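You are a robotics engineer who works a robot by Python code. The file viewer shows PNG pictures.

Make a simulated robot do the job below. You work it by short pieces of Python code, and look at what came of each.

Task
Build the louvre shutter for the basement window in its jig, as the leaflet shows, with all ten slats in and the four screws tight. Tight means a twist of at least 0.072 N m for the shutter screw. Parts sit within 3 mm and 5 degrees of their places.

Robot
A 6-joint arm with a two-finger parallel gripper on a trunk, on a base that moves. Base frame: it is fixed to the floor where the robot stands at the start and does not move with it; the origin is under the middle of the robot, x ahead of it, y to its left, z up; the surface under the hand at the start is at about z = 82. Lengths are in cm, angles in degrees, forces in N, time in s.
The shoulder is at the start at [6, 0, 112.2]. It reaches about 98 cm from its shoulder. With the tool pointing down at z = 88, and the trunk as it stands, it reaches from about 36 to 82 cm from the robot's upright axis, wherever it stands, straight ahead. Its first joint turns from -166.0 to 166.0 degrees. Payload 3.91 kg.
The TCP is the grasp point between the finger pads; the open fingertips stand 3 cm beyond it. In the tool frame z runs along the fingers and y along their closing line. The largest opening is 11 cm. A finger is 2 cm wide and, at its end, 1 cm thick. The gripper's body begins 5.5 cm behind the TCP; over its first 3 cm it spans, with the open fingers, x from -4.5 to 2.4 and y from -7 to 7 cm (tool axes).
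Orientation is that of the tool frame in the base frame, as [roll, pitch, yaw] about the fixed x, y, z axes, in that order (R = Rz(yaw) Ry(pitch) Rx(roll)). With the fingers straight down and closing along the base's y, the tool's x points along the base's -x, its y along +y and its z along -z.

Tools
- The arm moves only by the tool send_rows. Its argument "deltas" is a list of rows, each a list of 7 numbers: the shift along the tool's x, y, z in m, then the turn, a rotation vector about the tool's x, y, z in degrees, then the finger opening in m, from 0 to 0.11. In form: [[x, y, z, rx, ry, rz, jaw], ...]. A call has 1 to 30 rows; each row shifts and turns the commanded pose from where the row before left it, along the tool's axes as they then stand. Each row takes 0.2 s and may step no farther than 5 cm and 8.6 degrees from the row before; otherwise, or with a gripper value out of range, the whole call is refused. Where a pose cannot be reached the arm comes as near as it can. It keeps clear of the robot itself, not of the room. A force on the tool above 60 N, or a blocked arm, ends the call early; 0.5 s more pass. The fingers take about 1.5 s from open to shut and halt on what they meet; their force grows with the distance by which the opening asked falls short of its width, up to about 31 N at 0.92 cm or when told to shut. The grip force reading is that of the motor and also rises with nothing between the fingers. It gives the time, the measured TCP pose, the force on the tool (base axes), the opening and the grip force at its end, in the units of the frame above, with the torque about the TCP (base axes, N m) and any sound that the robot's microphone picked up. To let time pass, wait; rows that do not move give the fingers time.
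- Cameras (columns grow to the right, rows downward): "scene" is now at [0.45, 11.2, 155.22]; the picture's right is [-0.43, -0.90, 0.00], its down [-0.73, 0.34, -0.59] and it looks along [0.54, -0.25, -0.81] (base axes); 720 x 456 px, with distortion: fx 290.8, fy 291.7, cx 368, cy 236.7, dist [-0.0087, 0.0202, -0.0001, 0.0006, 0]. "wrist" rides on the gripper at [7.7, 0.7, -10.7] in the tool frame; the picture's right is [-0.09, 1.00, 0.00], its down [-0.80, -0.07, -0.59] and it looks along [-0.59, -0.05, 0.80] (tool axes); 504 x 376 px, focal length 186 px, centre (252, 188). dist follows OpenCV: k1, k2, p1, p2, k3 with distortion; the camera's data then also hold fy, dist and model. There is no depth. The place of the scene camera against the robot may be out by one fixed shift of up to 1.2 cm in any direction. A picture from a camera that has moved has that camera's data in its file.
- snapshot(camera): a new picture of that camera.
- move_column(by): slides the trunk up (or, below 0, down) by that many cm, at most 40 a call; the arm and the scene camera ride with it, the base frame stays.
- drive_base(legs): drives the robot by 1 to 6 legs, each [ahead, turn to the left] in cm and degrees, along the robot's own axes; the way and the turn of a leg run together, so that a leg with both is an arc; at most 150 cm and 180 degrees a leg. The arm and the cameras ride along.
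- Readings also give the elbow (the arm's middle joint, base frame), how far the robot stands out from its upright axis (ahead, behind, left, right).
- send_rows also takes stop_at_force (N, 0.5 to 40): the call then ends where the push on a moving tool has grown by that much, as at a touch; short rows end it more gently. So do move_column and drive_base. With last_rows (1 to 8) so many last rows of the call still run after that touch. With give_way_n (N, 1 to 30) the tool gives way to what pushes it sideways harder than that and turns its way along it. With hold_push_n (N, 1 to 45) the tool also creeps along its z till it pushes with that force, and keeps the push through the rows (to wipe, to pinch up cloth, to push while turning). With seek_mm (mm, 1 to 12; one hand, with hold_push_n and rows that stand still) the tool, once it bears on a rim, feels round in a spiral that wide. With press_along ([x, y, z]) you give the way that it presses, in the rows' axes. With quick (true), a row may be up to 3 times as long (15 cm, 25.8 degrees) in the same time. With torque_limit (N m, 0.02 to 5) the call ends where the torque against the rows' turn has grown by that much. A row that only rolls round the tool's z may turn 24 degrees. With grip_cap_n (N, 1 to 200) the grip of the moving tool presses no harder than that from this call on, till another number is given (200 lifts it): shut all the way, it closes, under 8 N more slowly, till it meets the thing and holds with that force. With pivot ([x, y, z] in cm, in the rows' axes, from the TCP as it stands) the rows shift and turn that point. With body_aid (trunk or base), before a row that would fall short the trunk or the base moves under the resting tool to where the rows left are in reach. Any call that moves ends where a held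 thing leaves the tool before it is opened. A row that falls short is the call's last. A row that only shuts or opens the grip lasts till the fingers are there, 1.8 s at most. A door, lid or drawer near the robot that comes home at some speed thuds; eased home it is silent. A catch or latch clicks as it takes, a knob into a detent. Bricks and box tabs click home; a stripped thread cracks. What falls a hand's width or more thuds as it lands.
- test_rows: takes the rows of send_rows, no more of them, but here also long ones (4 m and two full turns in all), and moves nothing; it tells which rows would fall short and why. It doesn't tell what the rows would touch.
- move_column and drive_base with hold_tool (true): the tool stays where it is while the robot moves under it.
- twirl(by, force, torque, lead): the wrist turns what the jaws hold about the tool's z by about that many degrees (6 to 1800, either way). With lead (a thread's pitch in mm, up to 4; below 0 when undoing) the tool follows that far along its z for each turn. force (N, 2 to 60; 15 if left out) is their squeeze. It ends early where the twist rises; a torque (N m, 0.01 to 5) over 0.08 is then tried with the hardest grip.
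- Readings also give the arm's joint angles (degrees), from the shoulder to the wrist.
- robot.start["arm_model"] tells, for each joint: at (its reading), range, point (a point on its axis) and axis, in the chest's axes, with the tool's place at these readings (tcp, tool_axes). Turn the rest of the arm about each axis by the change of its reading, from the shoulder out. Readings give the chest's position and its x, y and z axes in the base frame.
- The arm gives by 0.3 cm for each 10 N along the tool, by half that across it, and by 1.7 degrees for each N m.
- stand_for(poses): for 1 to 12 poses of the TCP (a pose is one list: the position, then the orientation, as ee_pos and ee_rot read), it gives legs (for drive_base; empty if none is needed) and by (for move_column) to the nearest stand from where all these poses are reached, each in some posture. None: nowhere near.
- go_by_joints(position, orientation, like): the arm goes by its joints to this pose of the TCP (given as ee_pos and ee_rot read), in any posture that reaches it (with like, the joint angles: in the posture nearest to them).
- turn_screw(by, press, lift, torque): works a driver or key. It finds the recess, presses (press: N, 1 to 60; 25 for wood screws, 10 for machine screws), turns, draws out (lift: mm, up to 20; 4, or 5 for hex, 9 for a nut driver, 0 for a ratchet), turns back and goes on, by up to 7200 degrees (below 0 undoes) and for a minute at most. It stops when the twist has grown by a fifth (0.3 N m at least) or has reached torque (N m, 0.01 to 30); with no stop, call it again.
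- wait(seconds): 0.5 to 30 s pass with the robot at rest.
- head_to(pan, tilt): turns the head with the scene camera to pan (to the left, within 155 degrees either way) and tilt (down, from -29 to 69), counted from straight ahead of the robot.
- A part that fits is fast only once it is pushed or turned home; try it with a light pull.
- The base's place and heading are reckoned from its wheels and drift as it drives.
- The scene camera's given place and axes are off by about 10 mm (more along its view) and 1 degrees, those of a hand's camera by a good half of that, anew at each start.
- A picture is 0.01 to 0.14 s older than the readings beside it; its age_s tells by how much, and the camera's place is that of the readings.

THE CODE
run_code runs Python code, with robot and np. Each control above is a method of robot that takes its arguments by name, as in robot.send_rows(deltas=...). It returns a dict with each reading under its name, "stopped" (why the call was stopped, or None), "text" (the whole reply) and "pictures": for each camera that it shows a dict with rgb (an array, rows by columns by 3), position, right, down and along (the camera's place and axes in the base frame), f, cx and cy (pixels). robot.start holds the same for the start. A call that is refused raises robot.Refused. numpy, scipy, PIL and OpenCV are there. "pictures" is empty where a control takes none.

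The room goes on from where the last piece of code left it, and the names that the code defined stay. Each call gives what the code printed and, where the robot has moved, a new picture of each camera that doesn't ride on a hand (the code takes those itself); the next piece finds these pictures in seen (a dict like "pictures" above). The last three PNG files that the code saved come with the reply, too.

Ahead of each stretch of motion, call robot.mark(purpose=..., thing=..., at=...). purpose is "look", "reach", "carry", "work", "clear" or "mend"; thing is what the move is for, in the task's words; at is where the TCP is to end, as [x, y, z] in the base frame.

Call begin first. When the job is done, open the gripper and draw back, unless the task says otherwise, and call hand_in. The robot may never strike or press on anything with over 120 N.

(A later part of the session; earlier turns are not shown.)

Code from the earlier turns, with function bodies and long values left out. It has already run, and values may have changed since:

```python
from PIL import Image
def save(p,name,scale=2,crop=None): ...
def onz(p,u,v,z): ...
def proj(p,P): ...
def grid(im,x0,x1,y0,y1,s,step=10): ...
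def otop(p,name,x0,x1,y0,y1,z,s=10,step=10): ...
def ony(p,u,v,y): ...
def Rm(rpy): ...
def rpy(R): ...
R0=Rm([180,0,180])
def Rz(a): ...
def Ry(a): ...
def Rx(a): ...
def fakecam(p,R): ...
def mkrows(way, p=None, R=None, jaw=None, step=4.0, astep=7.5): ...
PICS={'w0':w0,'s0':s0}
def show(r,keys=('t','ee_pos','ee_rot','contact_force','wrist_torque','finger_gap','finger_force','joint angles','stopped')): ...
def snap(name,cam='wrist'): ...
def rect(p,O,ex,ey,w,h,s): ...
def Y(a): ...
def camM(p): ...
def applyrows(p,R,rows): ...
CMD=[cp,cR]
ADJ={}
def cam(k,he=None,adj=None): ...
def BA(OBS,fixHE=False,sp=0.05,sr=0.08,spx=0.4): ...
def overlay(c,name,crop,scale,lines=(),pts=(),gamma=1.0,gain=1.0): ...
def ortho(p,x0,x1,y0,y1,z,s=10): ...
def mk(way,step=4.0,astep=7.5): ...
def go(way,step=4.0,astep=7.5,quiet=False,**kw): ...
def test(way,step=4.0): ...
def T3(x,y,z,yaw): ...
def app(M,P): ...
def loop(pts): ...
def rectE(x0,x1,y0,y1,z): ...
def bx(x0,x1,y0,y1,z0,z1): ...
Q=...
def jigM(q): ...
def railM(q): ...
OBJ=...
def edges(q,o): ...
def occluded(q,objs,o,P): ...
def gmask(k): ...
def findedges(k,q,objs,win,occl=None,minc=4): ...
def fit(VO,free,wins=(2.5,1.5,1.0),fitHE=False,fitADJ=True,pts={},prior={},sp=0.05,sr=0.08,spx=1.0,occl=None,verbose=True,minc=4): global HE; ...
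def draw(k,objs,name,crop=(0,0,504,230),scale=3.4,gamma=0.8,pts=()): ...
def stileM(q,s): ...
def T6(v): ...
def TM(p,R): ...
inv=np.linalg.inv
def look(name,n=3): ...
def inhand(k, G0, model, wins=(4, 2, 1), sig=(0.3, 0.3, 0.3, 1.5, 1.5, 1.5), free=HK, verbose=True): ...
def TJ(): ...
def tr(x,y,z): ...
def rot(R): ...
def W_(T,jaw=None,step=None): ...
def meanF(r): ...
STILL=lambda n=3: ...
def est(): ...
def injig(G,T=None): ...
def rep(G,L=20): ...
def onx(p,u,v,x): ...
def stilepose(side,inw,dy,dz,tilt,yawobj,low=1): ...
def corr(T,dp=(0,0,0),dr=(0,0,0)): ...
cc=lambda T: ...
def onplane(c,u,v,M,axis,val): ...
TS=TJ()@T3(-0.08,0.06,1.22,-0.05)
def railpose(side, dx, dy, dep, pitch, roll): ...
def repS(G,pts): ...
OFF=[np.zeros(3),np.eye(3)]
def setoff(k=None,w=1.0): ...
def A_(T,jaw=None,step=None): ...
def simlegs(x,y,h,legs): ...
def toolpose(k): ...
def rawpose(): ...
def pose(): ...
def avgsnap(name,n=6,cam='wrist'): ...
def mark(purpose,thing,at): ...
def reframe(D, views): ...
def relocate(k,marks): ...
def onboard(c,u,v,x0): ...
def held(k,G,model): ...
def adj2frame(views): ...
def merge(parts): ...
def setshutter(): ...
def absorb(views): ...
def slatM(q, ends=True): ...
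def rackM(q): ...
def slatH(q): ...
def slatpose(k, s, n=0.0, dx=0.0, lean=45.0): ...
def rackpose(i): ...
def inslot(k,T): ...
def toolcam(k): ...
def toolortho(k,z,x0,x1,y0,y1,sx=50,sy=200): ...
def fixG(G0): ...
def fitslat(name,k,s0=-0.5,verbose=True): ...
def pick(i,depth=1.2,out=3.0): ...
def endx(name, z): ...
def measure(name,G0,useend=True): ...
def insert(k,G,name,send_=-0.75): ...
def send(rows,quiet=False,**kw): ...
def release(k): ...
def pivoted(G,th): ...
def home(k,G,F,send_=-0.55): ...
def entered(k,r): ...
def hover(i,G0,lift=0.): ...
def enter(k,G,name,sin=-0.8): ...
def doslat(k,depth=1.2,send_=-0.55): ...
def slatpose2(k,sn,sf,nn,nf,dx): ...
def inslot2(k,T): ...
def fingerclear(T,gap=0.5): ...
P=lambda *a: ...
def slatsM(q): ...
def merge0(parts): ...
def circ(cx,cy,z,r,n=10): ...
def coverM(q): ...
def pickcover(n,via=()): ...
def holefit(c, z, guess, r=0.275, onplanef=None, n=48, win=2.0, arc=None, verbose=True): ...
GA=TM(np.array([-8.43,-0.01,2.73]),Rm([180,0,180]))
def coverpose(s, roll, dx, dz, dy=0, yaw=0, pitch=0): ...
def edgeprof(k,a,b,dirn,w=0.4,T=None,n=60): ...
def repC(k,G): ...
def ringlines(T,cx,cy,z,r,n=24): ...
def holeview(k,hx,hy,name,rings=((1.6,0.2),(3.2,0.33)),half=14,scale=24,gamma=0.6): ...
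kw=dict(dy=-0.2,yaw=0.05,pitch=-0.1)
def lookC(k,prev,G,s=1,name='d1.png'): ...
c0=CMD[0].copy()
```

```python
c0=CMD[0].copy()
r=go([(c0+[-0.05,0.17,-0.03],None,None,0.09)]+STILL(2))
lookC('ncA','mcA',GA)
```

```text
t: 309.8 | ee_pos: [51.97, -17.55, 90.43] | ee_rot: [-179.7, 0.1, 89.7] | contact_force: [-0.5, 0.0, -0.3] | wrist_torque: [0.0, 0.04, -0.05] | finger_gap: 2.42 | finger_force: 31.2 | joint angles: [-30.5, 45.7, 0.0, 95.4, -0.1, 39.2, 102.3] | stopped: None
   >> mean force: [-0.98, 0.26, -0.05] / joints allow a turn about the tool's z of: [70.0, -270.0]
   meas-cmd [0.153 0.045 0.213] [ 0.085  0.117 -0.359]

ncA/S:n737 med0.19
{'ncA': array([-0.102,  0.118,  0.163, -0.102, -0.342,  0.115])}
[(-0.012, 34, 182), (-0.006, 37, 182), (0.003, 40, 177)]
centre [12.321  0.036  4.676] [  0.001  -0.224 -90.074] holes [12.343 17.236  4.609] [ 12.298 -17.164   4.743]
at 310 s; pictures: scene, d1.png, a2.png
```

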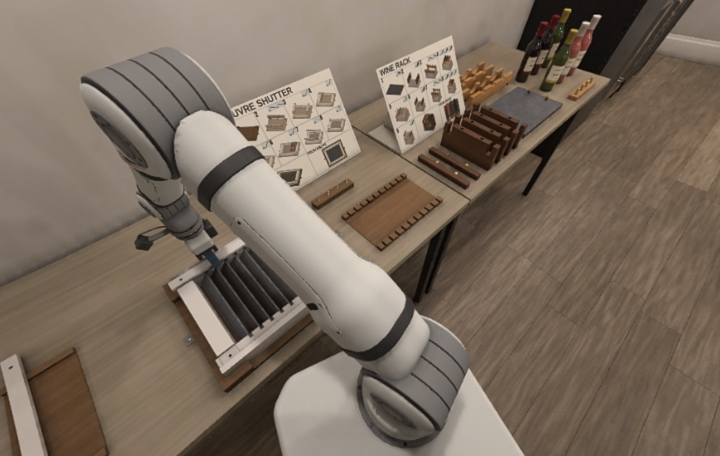

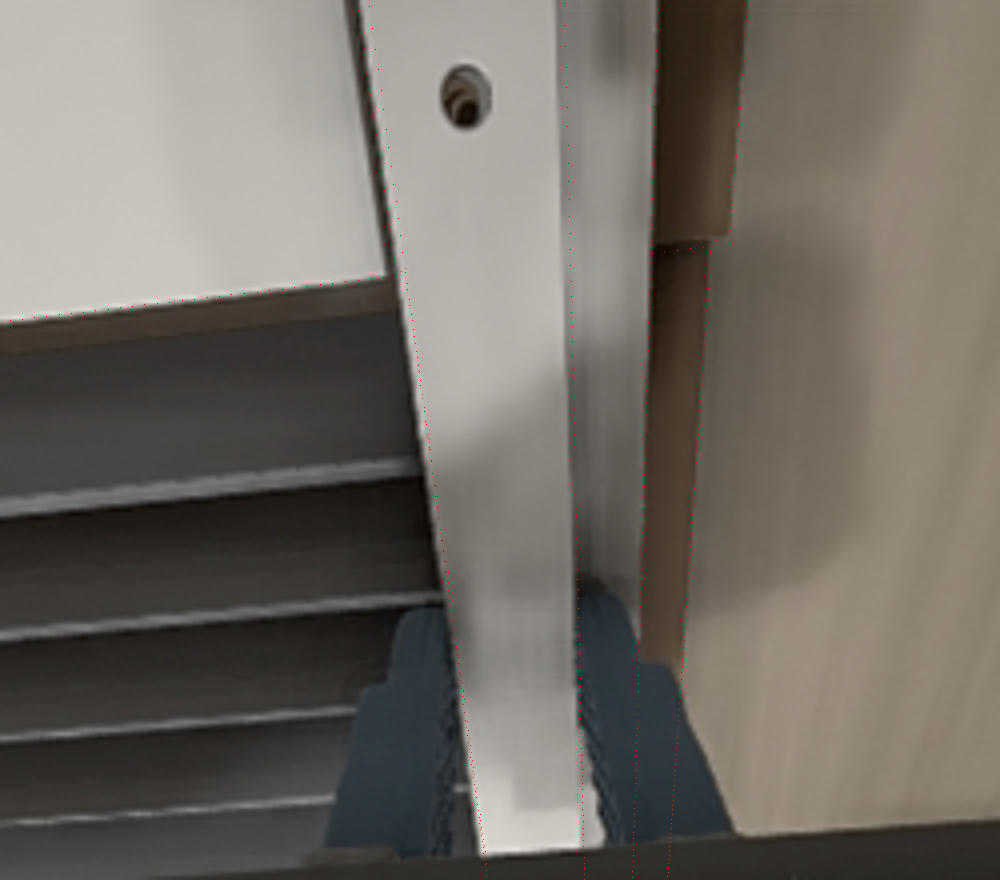

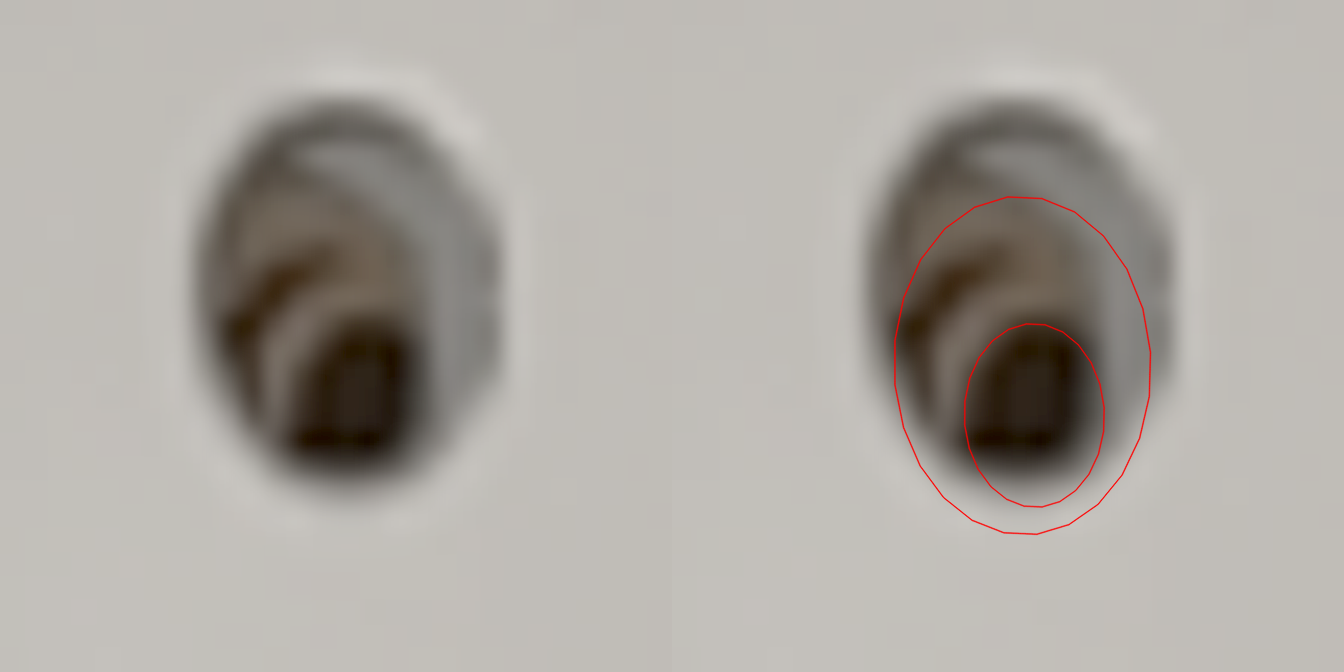

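```python
mark('clear','cover strip',CMD[0]+[0,0,1.5])
r=go([(None,None,2.9),(None,None,3.6),(CMD[0]+[0,0,1.5],None,3.8,0.8)]+STILL(1))
look('ocA',4); ADJ['ocA']=ADJ['mcA'].copy()
fit({'ocA':['S']},[],wins=(2,1.5,1),sp=0.15,sr=0.15)
print([edgeprof('ocA',[x0,15.2,4.02],[x1,15.2,4.02],[0,1,0]) for x0,x1 in((-2,2),(3,6),(7,10))])
def tscam(k):
    c=cam(k); Ti=inv(TS); R=Ti[:3,:3]
    return dict(position=app(Ti,c['position']),right=R@c['right'],down=R@c['down'],along=R@c['along'],f=c['f'],cx=252.,cy=188.,rgb=c['rgb'])
holefit(tscam('ocA'),4.0,[12.33,17.22],r=0.34)
save(PICS['ocA'],'a1.png',4,crop=(130,0,380,220)); holeview('ocA',12.3,17.2,'a2.png')
```

```text
t: 311.9 | ee_pos: [52.12, -17.65, 92.03] | ee_rot: [-179.7, 0.2, 90.0] | contact_force: [-0.3, 0.3, -0.2] | wrist_torque: [-0.02, 0.04, 0.01] | finger_gap: 3.79 | finger_force: 0.1 | joint angles: [-30.5, 44.3, 0.0, 95.3, 0.0, 40.7, 102.0] | stopped: None
   >> joints allow a turn about the tool's z of: [70.0, -270.0]
   meas-cmd [ 0.304 -0.054  0.313] [-0.015  0.116 -0.059]

ocA/S:n953 med0.24
{'ocA': array([-0.016,  0.138, -0.058, -0.03 ,  0.161, -0.056])}
[(-0.002, 37, 189), (0.001, 40, 190), (0.005, 42, 187)]
hole [12.402 17.212] r 0.338 res 0.008
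at 312 s; pictures: scene, a1.png, a2.png
```

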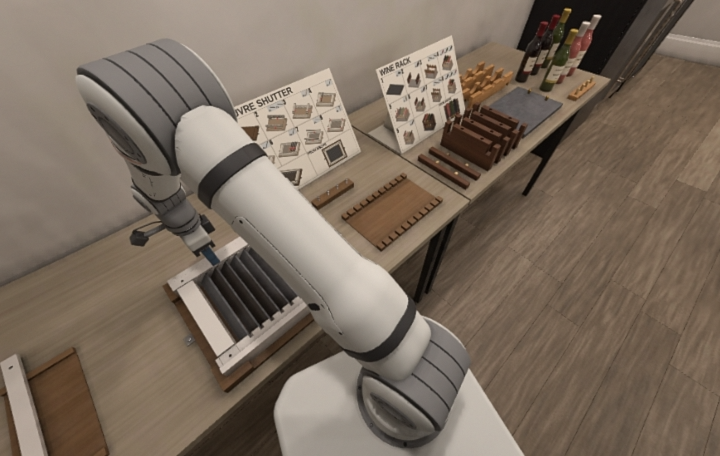

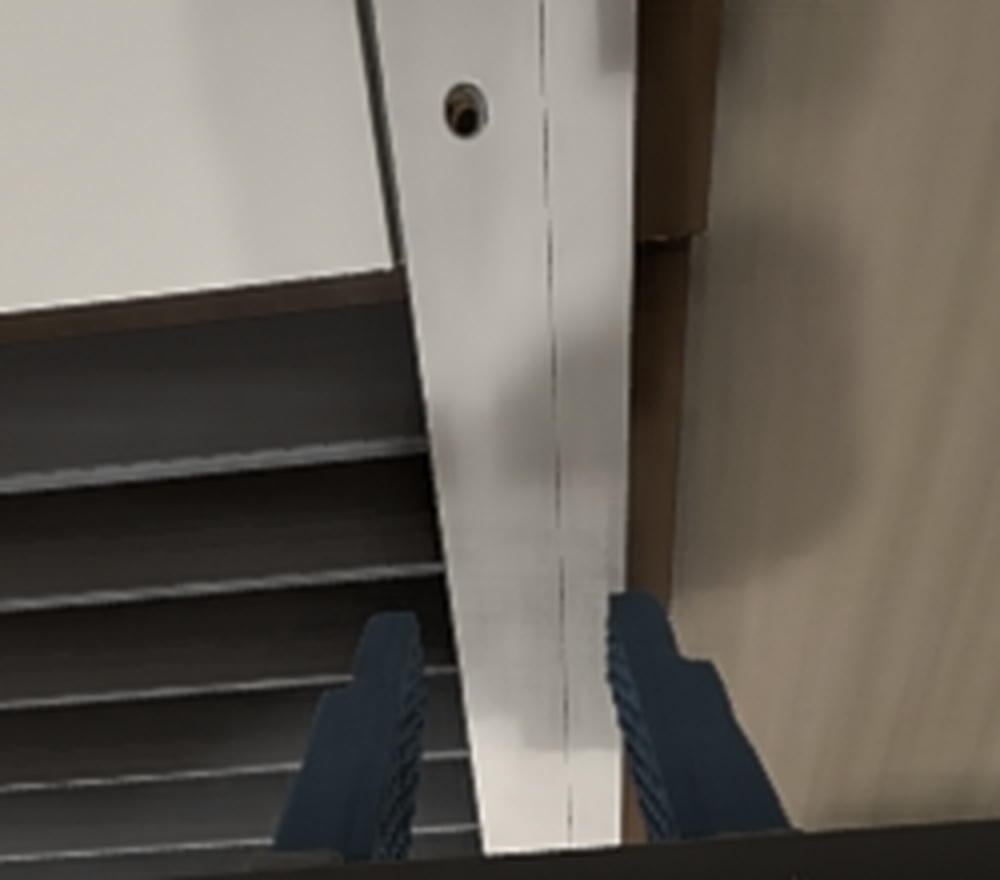

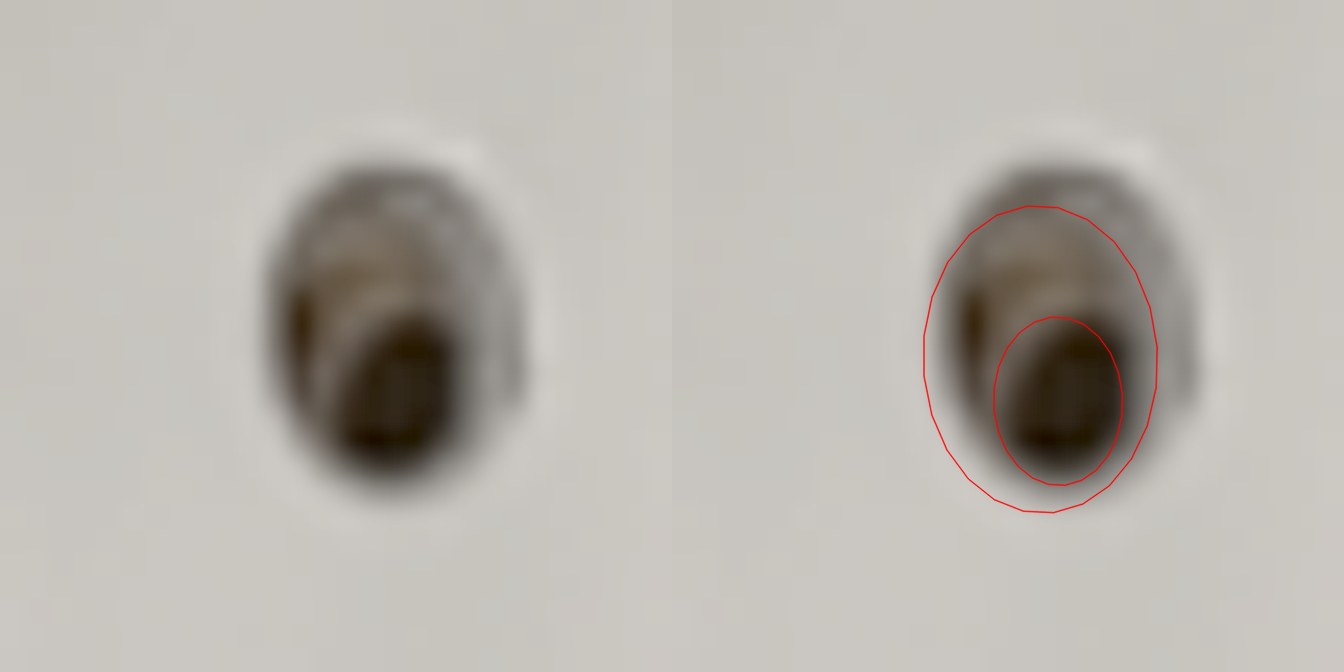

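```python
Tc=OBJ['CB'](Q)[0]; Tg=Tc@tr(-8.6,0,3-0.42)@rot(R0); Tg[:3,3]+=np.array([0.12,0.0,-0.25])
mark('reach','cover strip',Tg[:3,3])
way=[(CMD[0]+[-1.5,3,1.5],Y(-85),3.8,3.5),(Tg[:3,3]+[1,-3,5.5],Tg[:3,:3],3.8,4.5),(Tg[:3,3]+[0,0,3],None,None,3),(Tg[:3,3]+[0,0,0.6],None,None,1.3),(Tg[:3,3],None,None,0.3)]+STILL(1)
go(way,astep=8)
k='pcB'; look(k,3); print('by reading',(inv(TM(*cam(k)['tool']))@Tc)[:3,3])
fit({k:['CB']},[],wins=(3,1.5,1),sp=0.1,sr=0.1)
G0=inv(TM(*cam(k)['tool']))@Tc; print('cover in tool',G0[:3,3],rpy(G0[:3,:3]))
draw(k,['CB'],'d1.png',crop=(150,0,400,230),scale=4)
```

```text
t: 316.2 | ee_pos: [34.11, 25.64, 86.35] | ee_rot: [179.8, 0.1, -178.3] | contact_force: [-0.1, -0.3, 1.1] | wrist_torque: [0.01, 0.0, 0.01] | finger_gap: 3.79 | finger_force: 0.0 | joint angles: [-73.8, 60.7, 0.0, 70.7, 0.0, 48.5, 53.4] | stopped: None
   >> joints allow a turn about the tool's z of: [120.0, -220.0]
   meas-cmd [0.199 0.128 0.41 ] [ 0.204 -0.092 -0.172]
by reading [-8.273 -0.034  2.716]

pcB/CB:n148 med0.13
{'pcB': array([ 0.001, -0.014,  0.125, -0.002,  0.013,  0.06 ])}
cover in tool [-8.274 -0.029  2.84 ] [179.888  -0.067 179.899]
at 316 s; pictures: scene, d1.png
```

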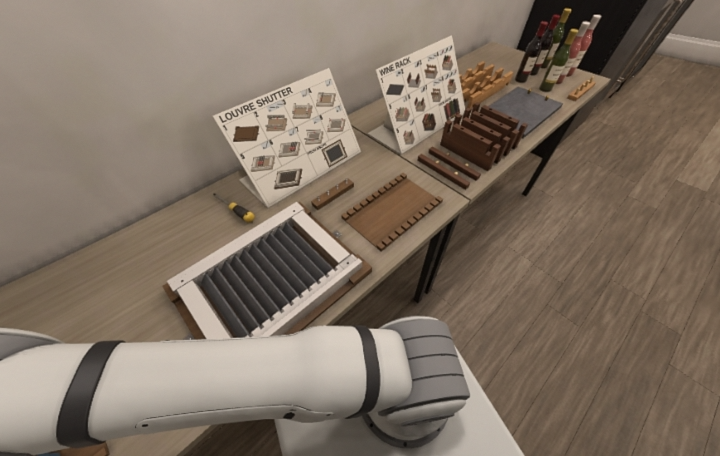

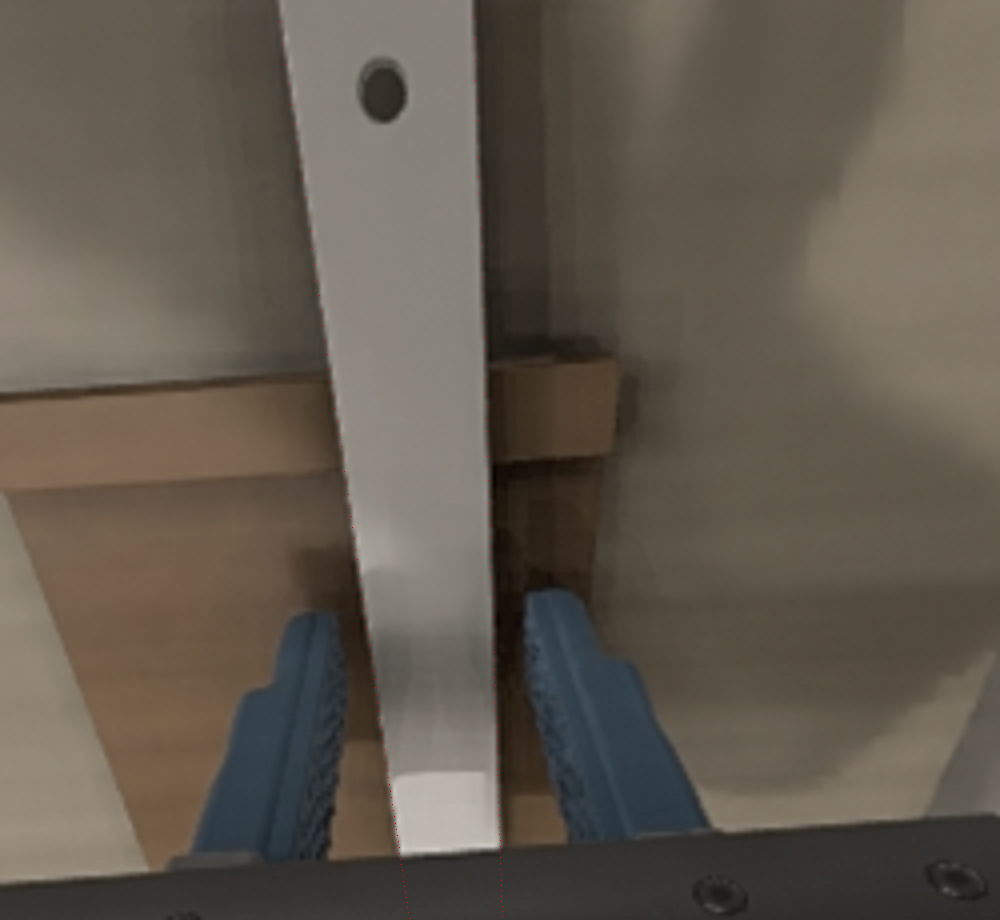

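```python
tgt=CMD[0]+np.array([0,0.0,-0.2])
go([(tgt,None,3.2)]+[(None,None,0)]+STILL(1),grip_cap_n=200)
k='gcB'; look(k,3); print('by reading',(inv(TM(*cam(k)['tool']))@Tc)[:3,3])
fit({k:['CB']},[],wins=(3,1.5,1),sp=0.1,sr=0.1)
G0=inv(TM(*cam(k)['tool']))@Tc; print('cover in tool',G0[:3,3],rpy(G0[:3,:3]))
tc=toolcam(k); g=onz(tc,150+383/4,90/4,2.7); hb=holefit(tc,2.7,g[:2],r=0.34)[0]
```

```text
t: 317.1 | ee_pos: [34.0, 25.46, 86.2] | ee_rot: [179.8, 0.0, -178.3] | contact_force: [-0.4, -0.1, -0.4] | wrist_torque: [0.01, -0.02, 0.0] | finger_gap: 2.43 | finger_force: 30.8 | joint angles: [-73.8, 60.9, 0.0, 70.6, 0.0, 48.4, 53.4] | stopped: None
   >> mean force: [0.34, -0.2, 0.42] / joints allow a turn about the tool's z of: [120.0, -220.0]
   meas-cmd [ 0.091 -0.053  0.46 ] [ 0.2    0.008 -0.172]
by reading [-8.422  0.009  2.504]

gcB/CB:n85 med0.13
{'gcB': array([ 0.001, -0.016,  0.117, -0.002,  0.014,  0.07 ])}
cover in tool [-8.422  0.015  2.618] [179.863   0.017 179.911]
hole [ 8.854 -0.024] r 0.348 res 0.007
at 317 s; pictures: scene
```

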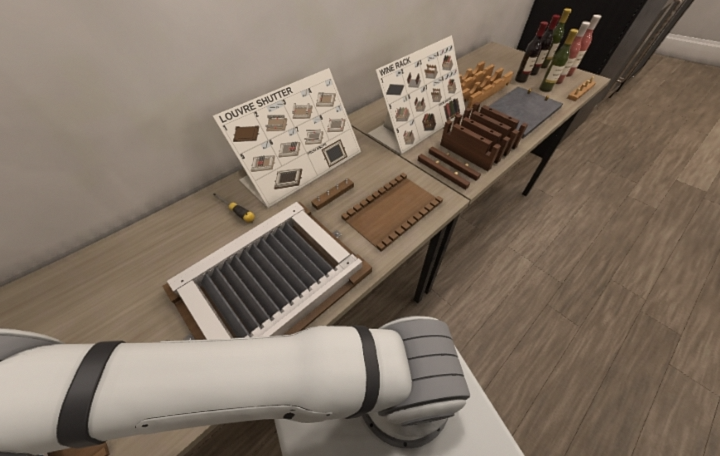

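```python
GB=TM(np.array([8.845-17.2,-0.015,2.61]),Rm([180,0,180]))
OFF[0]=np.array([0.05,-0.1,-0.35]); OFF[1]=np.eye(3)
Th=coverpose(-1,14,0.3,1.0)@inv(GB); print(Th[:3,3],rpy(Th[:3,:3]))
way=[(CMD[0]+[0,0,1.6],None,None,0.8),(CMD[0]+[-0.5,-3,6.8],Y(-3),None,3),(Th[:3,3]+OFF[0]+[0,1.2,1.2],Th[:3,:3],None,3),A_(Th,None,0.5)]+STILL(2)
test(way+[A_(coverpose(-1,0,0,0)@inv(GB))])
mark('carry','cover strip',(coverpose(-1,0,0.05,0)@inv(GB))[:3,3])
r=go(way,astep=6)
def lookC(k,prev,G,s=1,name='d1.png',crop=(100,0,400,220)):
    look(k,4); held(k,G,coverM)
    ADJ[k]=ADJ[prev].copy()
    fit({k:['S']},[],wins=(2.5,1.5,1),sp=0.15,sr=0.15,occl=['H'])
    print([edgeprof(k,[s*x0,15.2,4.02],[s*x1,15.2,4.02],[0,1,0]) for x0,x1 in((-2,2),(3,6),(7,10))])
    repC(k,G); draw(k,['S','H'],name,crop=crop,scale=4)
    holeview(k,s*12.3,17.2,'a2.png')
lookC('hcB','jcA',GB,-1)
print(holefit(toolcam('hcB'),2.61,[8.85,0],r=0.34)[0])
```

```text
[ 28.818 -17.529  91.566] [-166.       0.      90.236]
every row is in reach
t: 322.4 | ee_pos: [27.88, -17.64, 91.53] | ee_rot: [-166.0, -0.1, 89.7] | contact_force: [0.3, -0.4, -0.1] | wrist_torque: [0.03, 0.0, 0.04] | finger_gap: 2.43 | finger_force: 30.6 | joint angles: [-36.2, 29.7, 0.0, 131.1, 8.1, 32.8, 100.7] | stopped: None
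   >> mean force: [0.17, -0.13, -0.36] / joints allow a turn about the tool's z of: [70.0, -270.0]
   meas-cmd [ 0.045 -0.008  0.314] [ 0.1    0.    -0.133]

hcB/S:n451 med0.24
{'hcB': array([ 0.094,  0.112,  0.114, -0.025,  0.262, -0.201])}
[(0.003, 23, 112), (0.013, 28, 171), (0.026, 32, 137)]
centre [-12.283   0.033   5.812] [-14.3     0.045 -90.428] holes [-12.154  17.233   5.825] [-12.412 -17.166   5.798]
hole [ 8.84  -0.011] r 0.34 res 0.008
[ 8.84  -0.011]
at 322 s; pictures: scene, d1.png, a2.png
```

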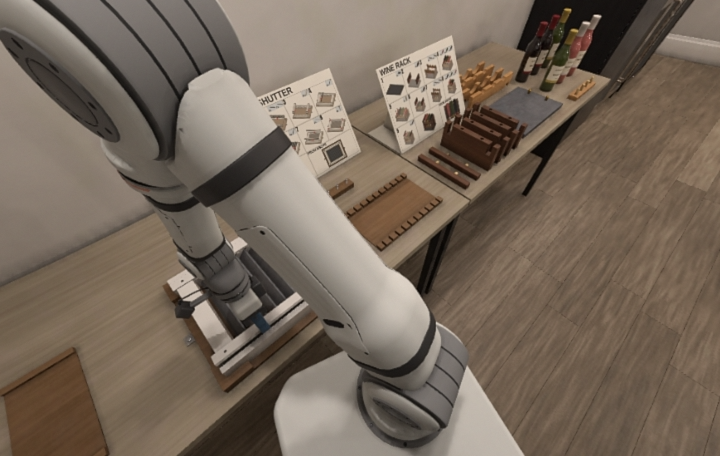

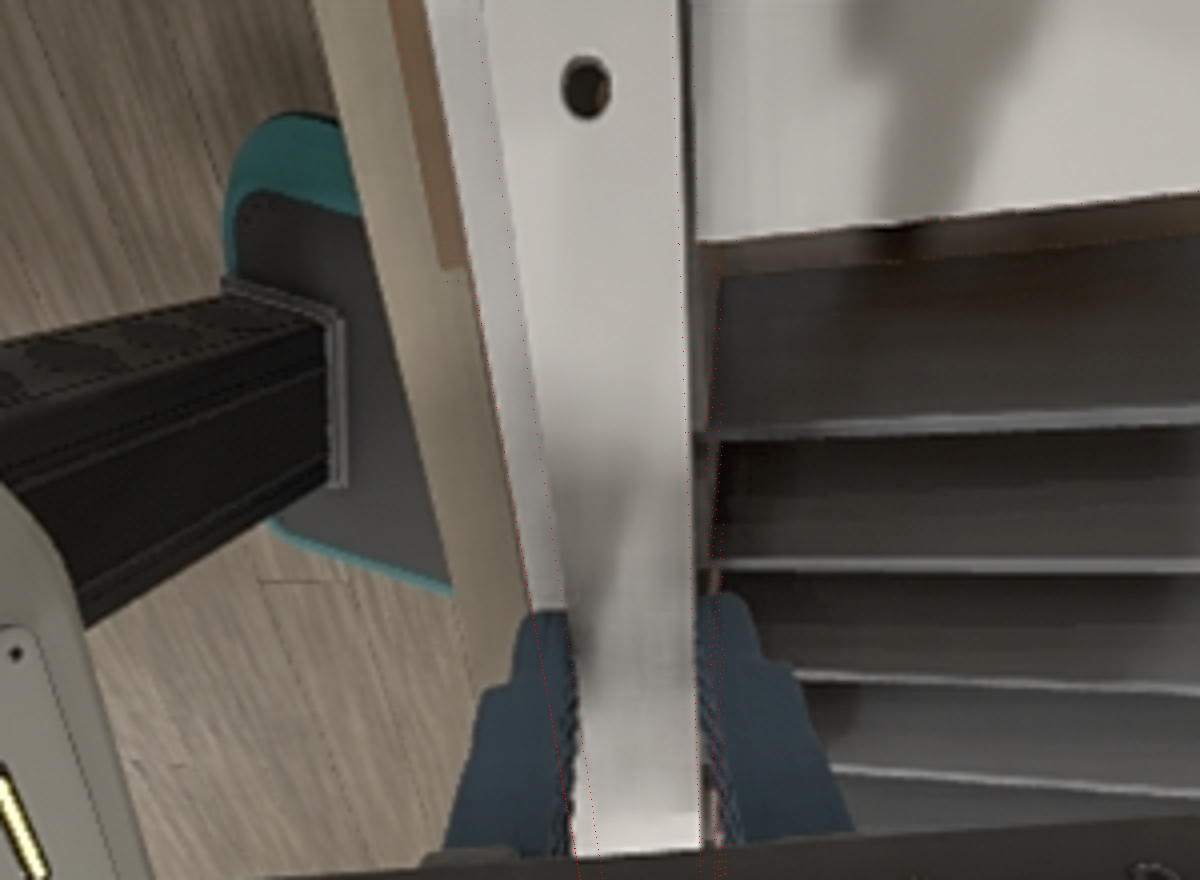

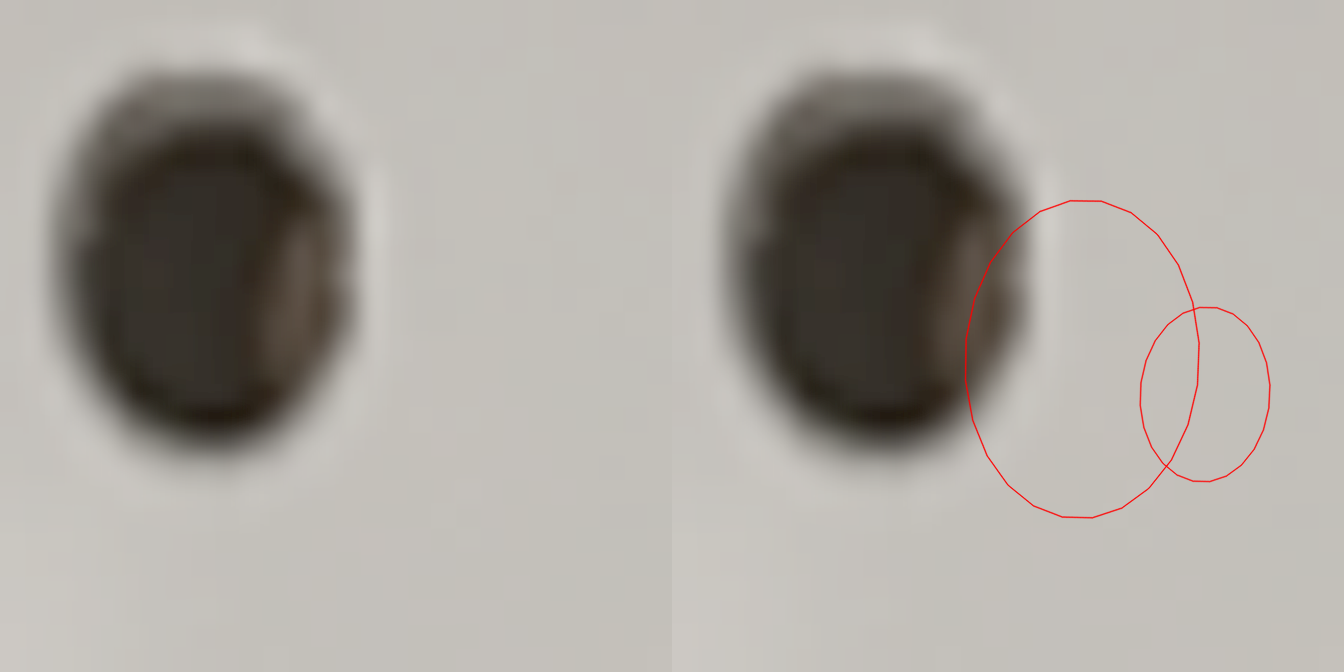

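```python
print('near shoulder',[edgeprof('hcB',[-10.98,y0,4.02],[-10.98,y1,4.02],[1,0,0],w=0.15) for y0,y1 in((15.5,17),(17,18.5))])
print('far shoulder',[edgeprof('ocA',[10.85,y0,4.02],[10.85,y1,4.02],[1,0,0],w=0.13) for y0,y1 in((15.5,17),(17,18.5))],'coverA inner',[edgeprof('ocA',[11.1,y0,4.02],[11.1,y1,4.02],[1,0,0],w=0.13) for y0,y1 in((15.5,17),(17,18.5),(11,14))])
GB[0,3]=8.84-17.2
setoff('hcB')
kw=dict(dy=-0.02,yaw=0.0,pitch=0)
r=go([A_(coverpose(-1,14,0.35,0.0,**kw)@inv(GB),None,0.4)]+STILL(1),stop_at_force=5,quiet=True)
if not r['stopped']:
    r=go([A_(coverpose(-1,14,-0.08,0.0,**kw)@inv(GB),None,0.11)]+STILL(3),stop_at_force=6)
lookC('jcB','hcB',GB,-1)
```

```text
near shoulder [(0.015, 55, 123), (-0.132, 49, 82)]
far shoulder [(0.036, 178, 36), (0.036, 172, 37)] coverA inner [(0.021, 38, 174), (0.035, 39, 169), (0.018, 17, 151)]
   OFF [-0.123 -0.127 -0.348] [-0.045 -0.3    0.428]
t: 325.0 | ee_pos: [27.97, -17.65, 90.58] | ee_rot: [-166.0, -0.1, 89.9] | contact_force: [-1.4, 0.2, -0.2] | wrist_torque: [-0.03, 0.05, -0.09] | finger_gap: 2.43 | finger_force: 31.1 | joint angles: [-36.2, 31.3, 0.0, 130.8, 8.2, 31.6, 100.2] | stopped: None
   >> mean force: [-1.14, -0.32, 0.38] / joints allow a turn about the tool's z of: [70.0, -270.0]
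   meas-cmd [-0.072  0.023  0.362] [ 0.145  0.301 -0.361]

jcB/S:n405 med0.24
{'jcB': array([ 0.047,  0.086, -0.127, -0.071, -0.139, -0.103])}
[(0.008, 19, 87), (0.015, 31, 167), (0.019, 32, 144)]
centre [-12.127  -0.032   4.628] [-13.895  -0.    -90.047] holes [-12.113  17.168   4.628] [-12.141 -17.232   4.628]
at 325 s; pictures: scene, d1.png, a2.png
```

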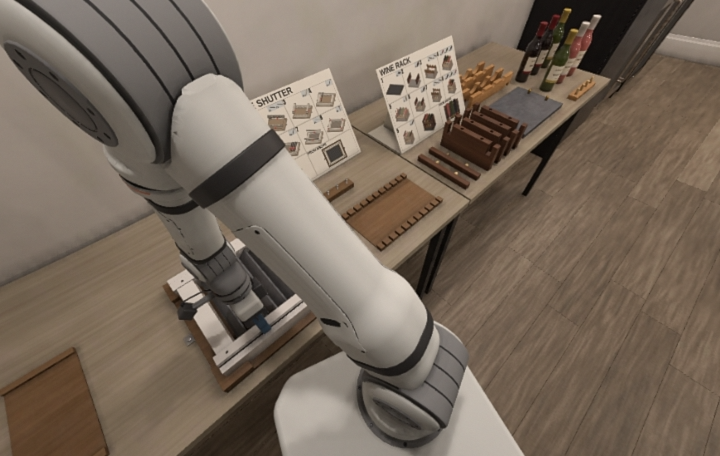

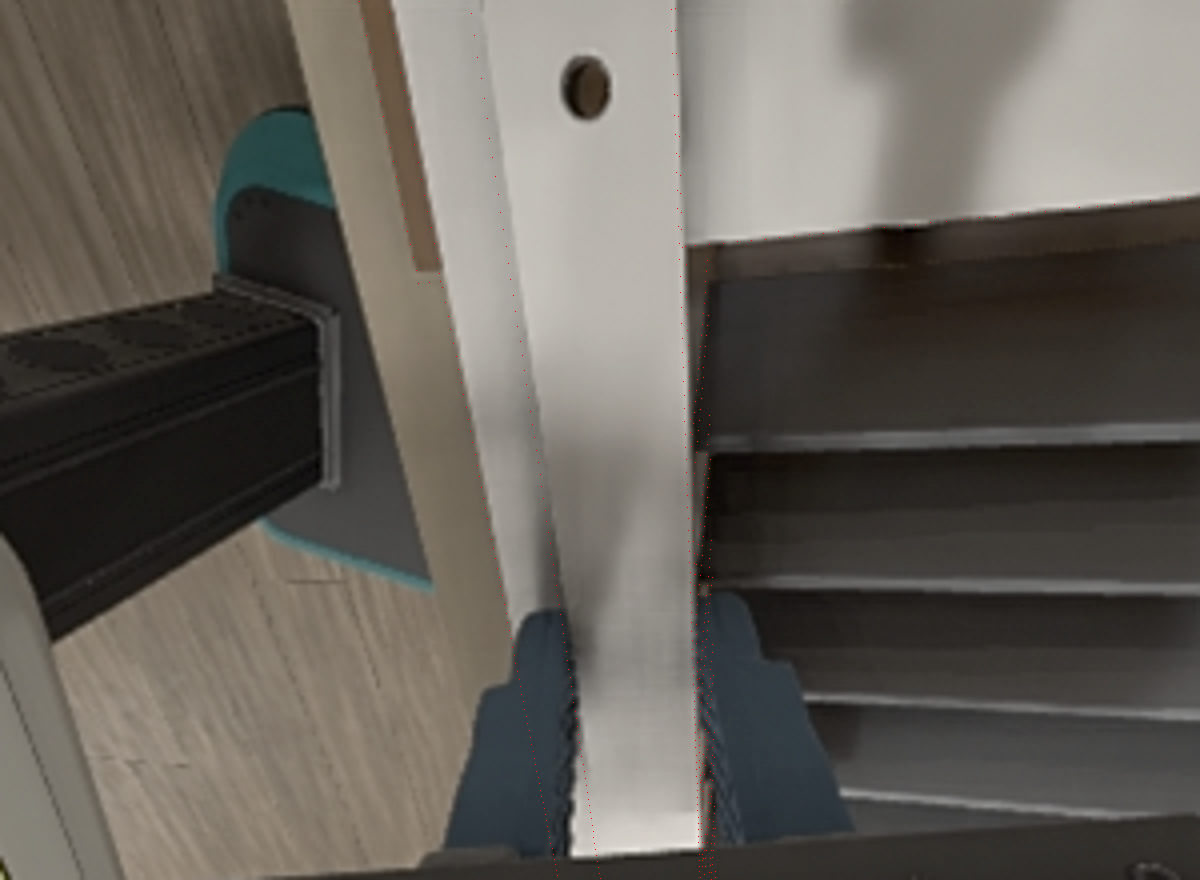

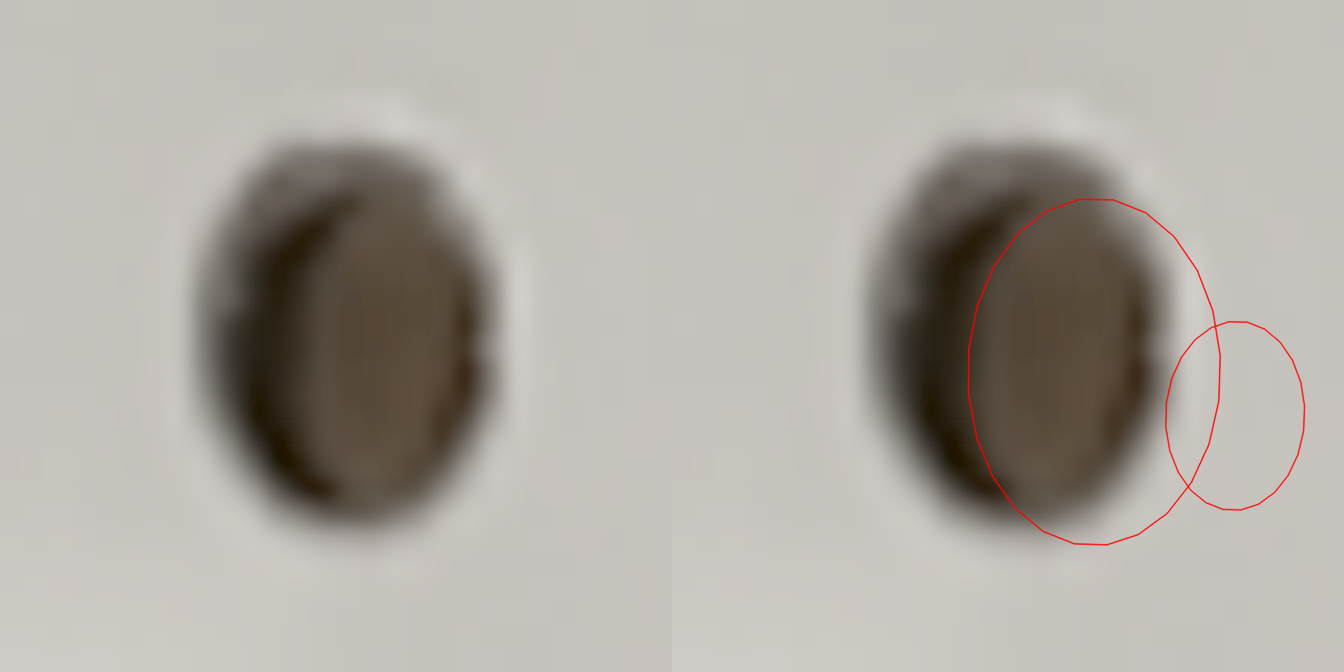

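```python
kw=dict(dy=0.0,yaw=0.0,pitch=0.1)
way=[A_(coverpose(-1,a,dx,dz,**kw)@inv(GB),None,0.4) for a,dx,dz in((11,-0.1,0.06),(8,-0.1,0.08),(5,-0.1,0.08),(2.5,-0.08,0.08),(0,-0.03,0.08))]
r=go(way+STILL(3),stop_at_force=6)
lookC('kcB','hcB',GB,-1)
```

```text
t: 326.9 | ee_pos: [27.19, -17.6, 90.37] | ee_rot: [180.0, -0.1, 90.3] | contact_force: [-0.4, -0.5, 0.9] | wrist_torque: [0.1, 0.06, -0.21] | finger_gap: 2.43 | finger_force: 31.4 | joint angles: [-39.2, 27.0, 0.0, 140.0, 0.3, 12.9, 110.2] | stopped: None
   >> mean force: [-0.24, -0.24, -0.15] / joints allow a turn about the tool's z of: [60.0, -280.0]
   meas-cmd [-0.012  0.056  0.273] [0.044 0.3   0.039]

kcB/S:n490 med0.22
{'kcB': array([ 0.021,  0.128,  0.113,  0.025,  0.083, -0.145])}
[(0.003, 30, 176), (0.011, 32, 178), (0.026, 38, 164)]
centre [-12.229   0.047   4.596] [ -0.015   0.132 -89.737] holes [-12.308  17.247   4.636] [-12.15  -17.153   4.557]
at 327 s; pictures: scene, d1.png, a2.png
```

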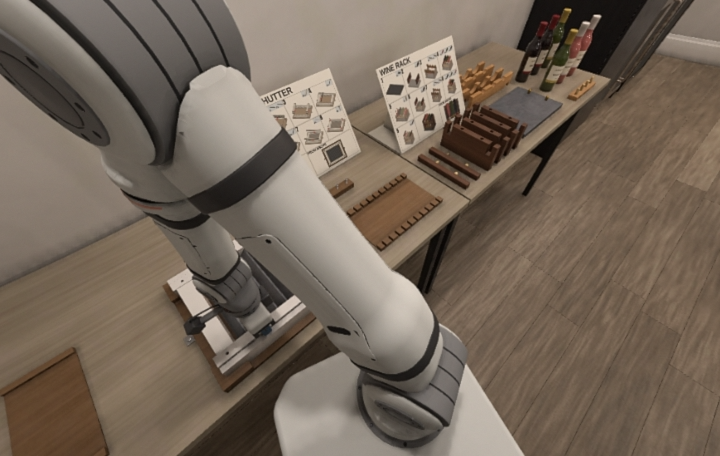

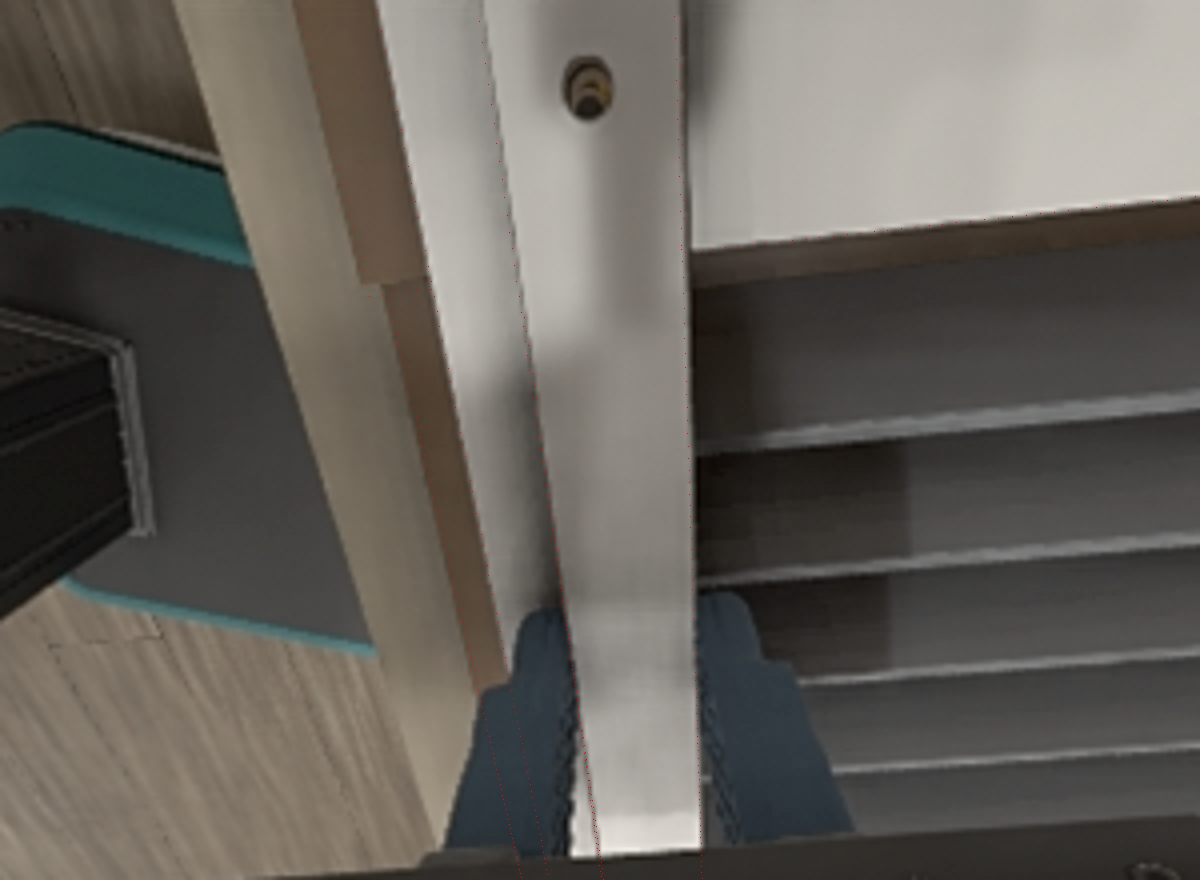

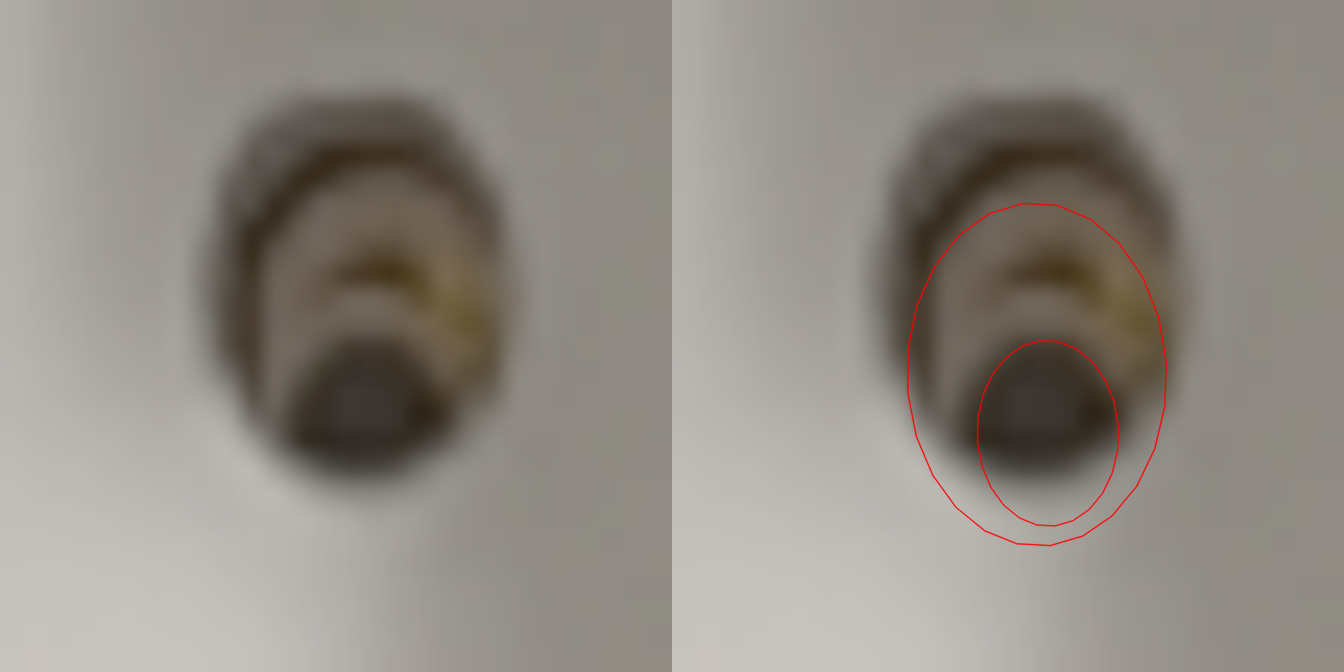

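```python
r=go([(CMD[0]+[-0.02,-0.04,-0.02],Rz(-0.3)@CMD[1],None)]+STILL(1),quiet=False)
mark('clear','cover strip',CMD[0]+[0,0,1.5])
r=go([(None,None,2.9),(None,None,3.6),(CMD[0]+[0,0,1.5],None,3.8,0.8)]+STILL(1))
look('ocB',4); ADJ['ocB']=ADJ['kcB'].copy()
fit({'ocB':['S']},[],wins=(2,1.5,1),sp=0.15,sr=0.15)
print([edgeprof('ocB',[-x0,15.2,4.02],[-x1,15.2,4.02],[0,1,0]) for x0,x1 in((-2,2),(3,6),(7,10))])
holefit(tscam('ocB'),4.0,[-12.3,17.22],r=0.34)
save(PICS['ocB'],'a1.png',3,crop=(100,0,504,220)); holeview('ocB',-12.3,17.2,'a2.png')
```

```text
t: 327.4 | ee_pos: [27.19, -17.6, 90.36] | ee_rot: [-179.9, -0.1, 90.3] | contact_force: [-0.8, 0.1, 0.4] | wrist_torque: [0.01, 0.04, -0.01] | finger_gap: 2.43 | finger_force: 30.9 | joint angles: [-39.2, 27.0, 0.0, 139.9, 0.4, 12.9, 110.1] | stopped: None
   >> joints allow a turn about the tool's z of: [60.0, -280.0]
   meas-cmd [0.008 0.096 0.283] [0.043 0.4   0.339]
t: 329.4 | ee_pos: [27.16, -17.54, 91.9] | ee_rot: [179.9, -0.2, 89.7] | contact_force: [-1.0, 0.6, 0.1] | wrist_torque: [0.02, 0.0, 0.01] | finger_gap: 3.79 | finger_force: 0.1 | joint angles: [-39.0, 24.6, 0.0, 140.1, 1.0, 15.1, 109.8] | stopped: None
   >> joints allow a turn about the tool's z of: [60.0, -280.0]
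   meas-cmd [-0.023  0.156  0.323] [ 0.146  0.2   -0.261]

ocB/S:n715 med0.16
{'ocB': array([-0.019,  0.014,  0.096,  0.15 ,  0.209, -0.033])}
[(0.014, 32, 181), (0.013, 35, 185), (0.015, 40, 170)]
hole [-12.344  17.158] r 0.345 res 0.005
at 329 s; pictures: scene, a1.png, a2.png
```

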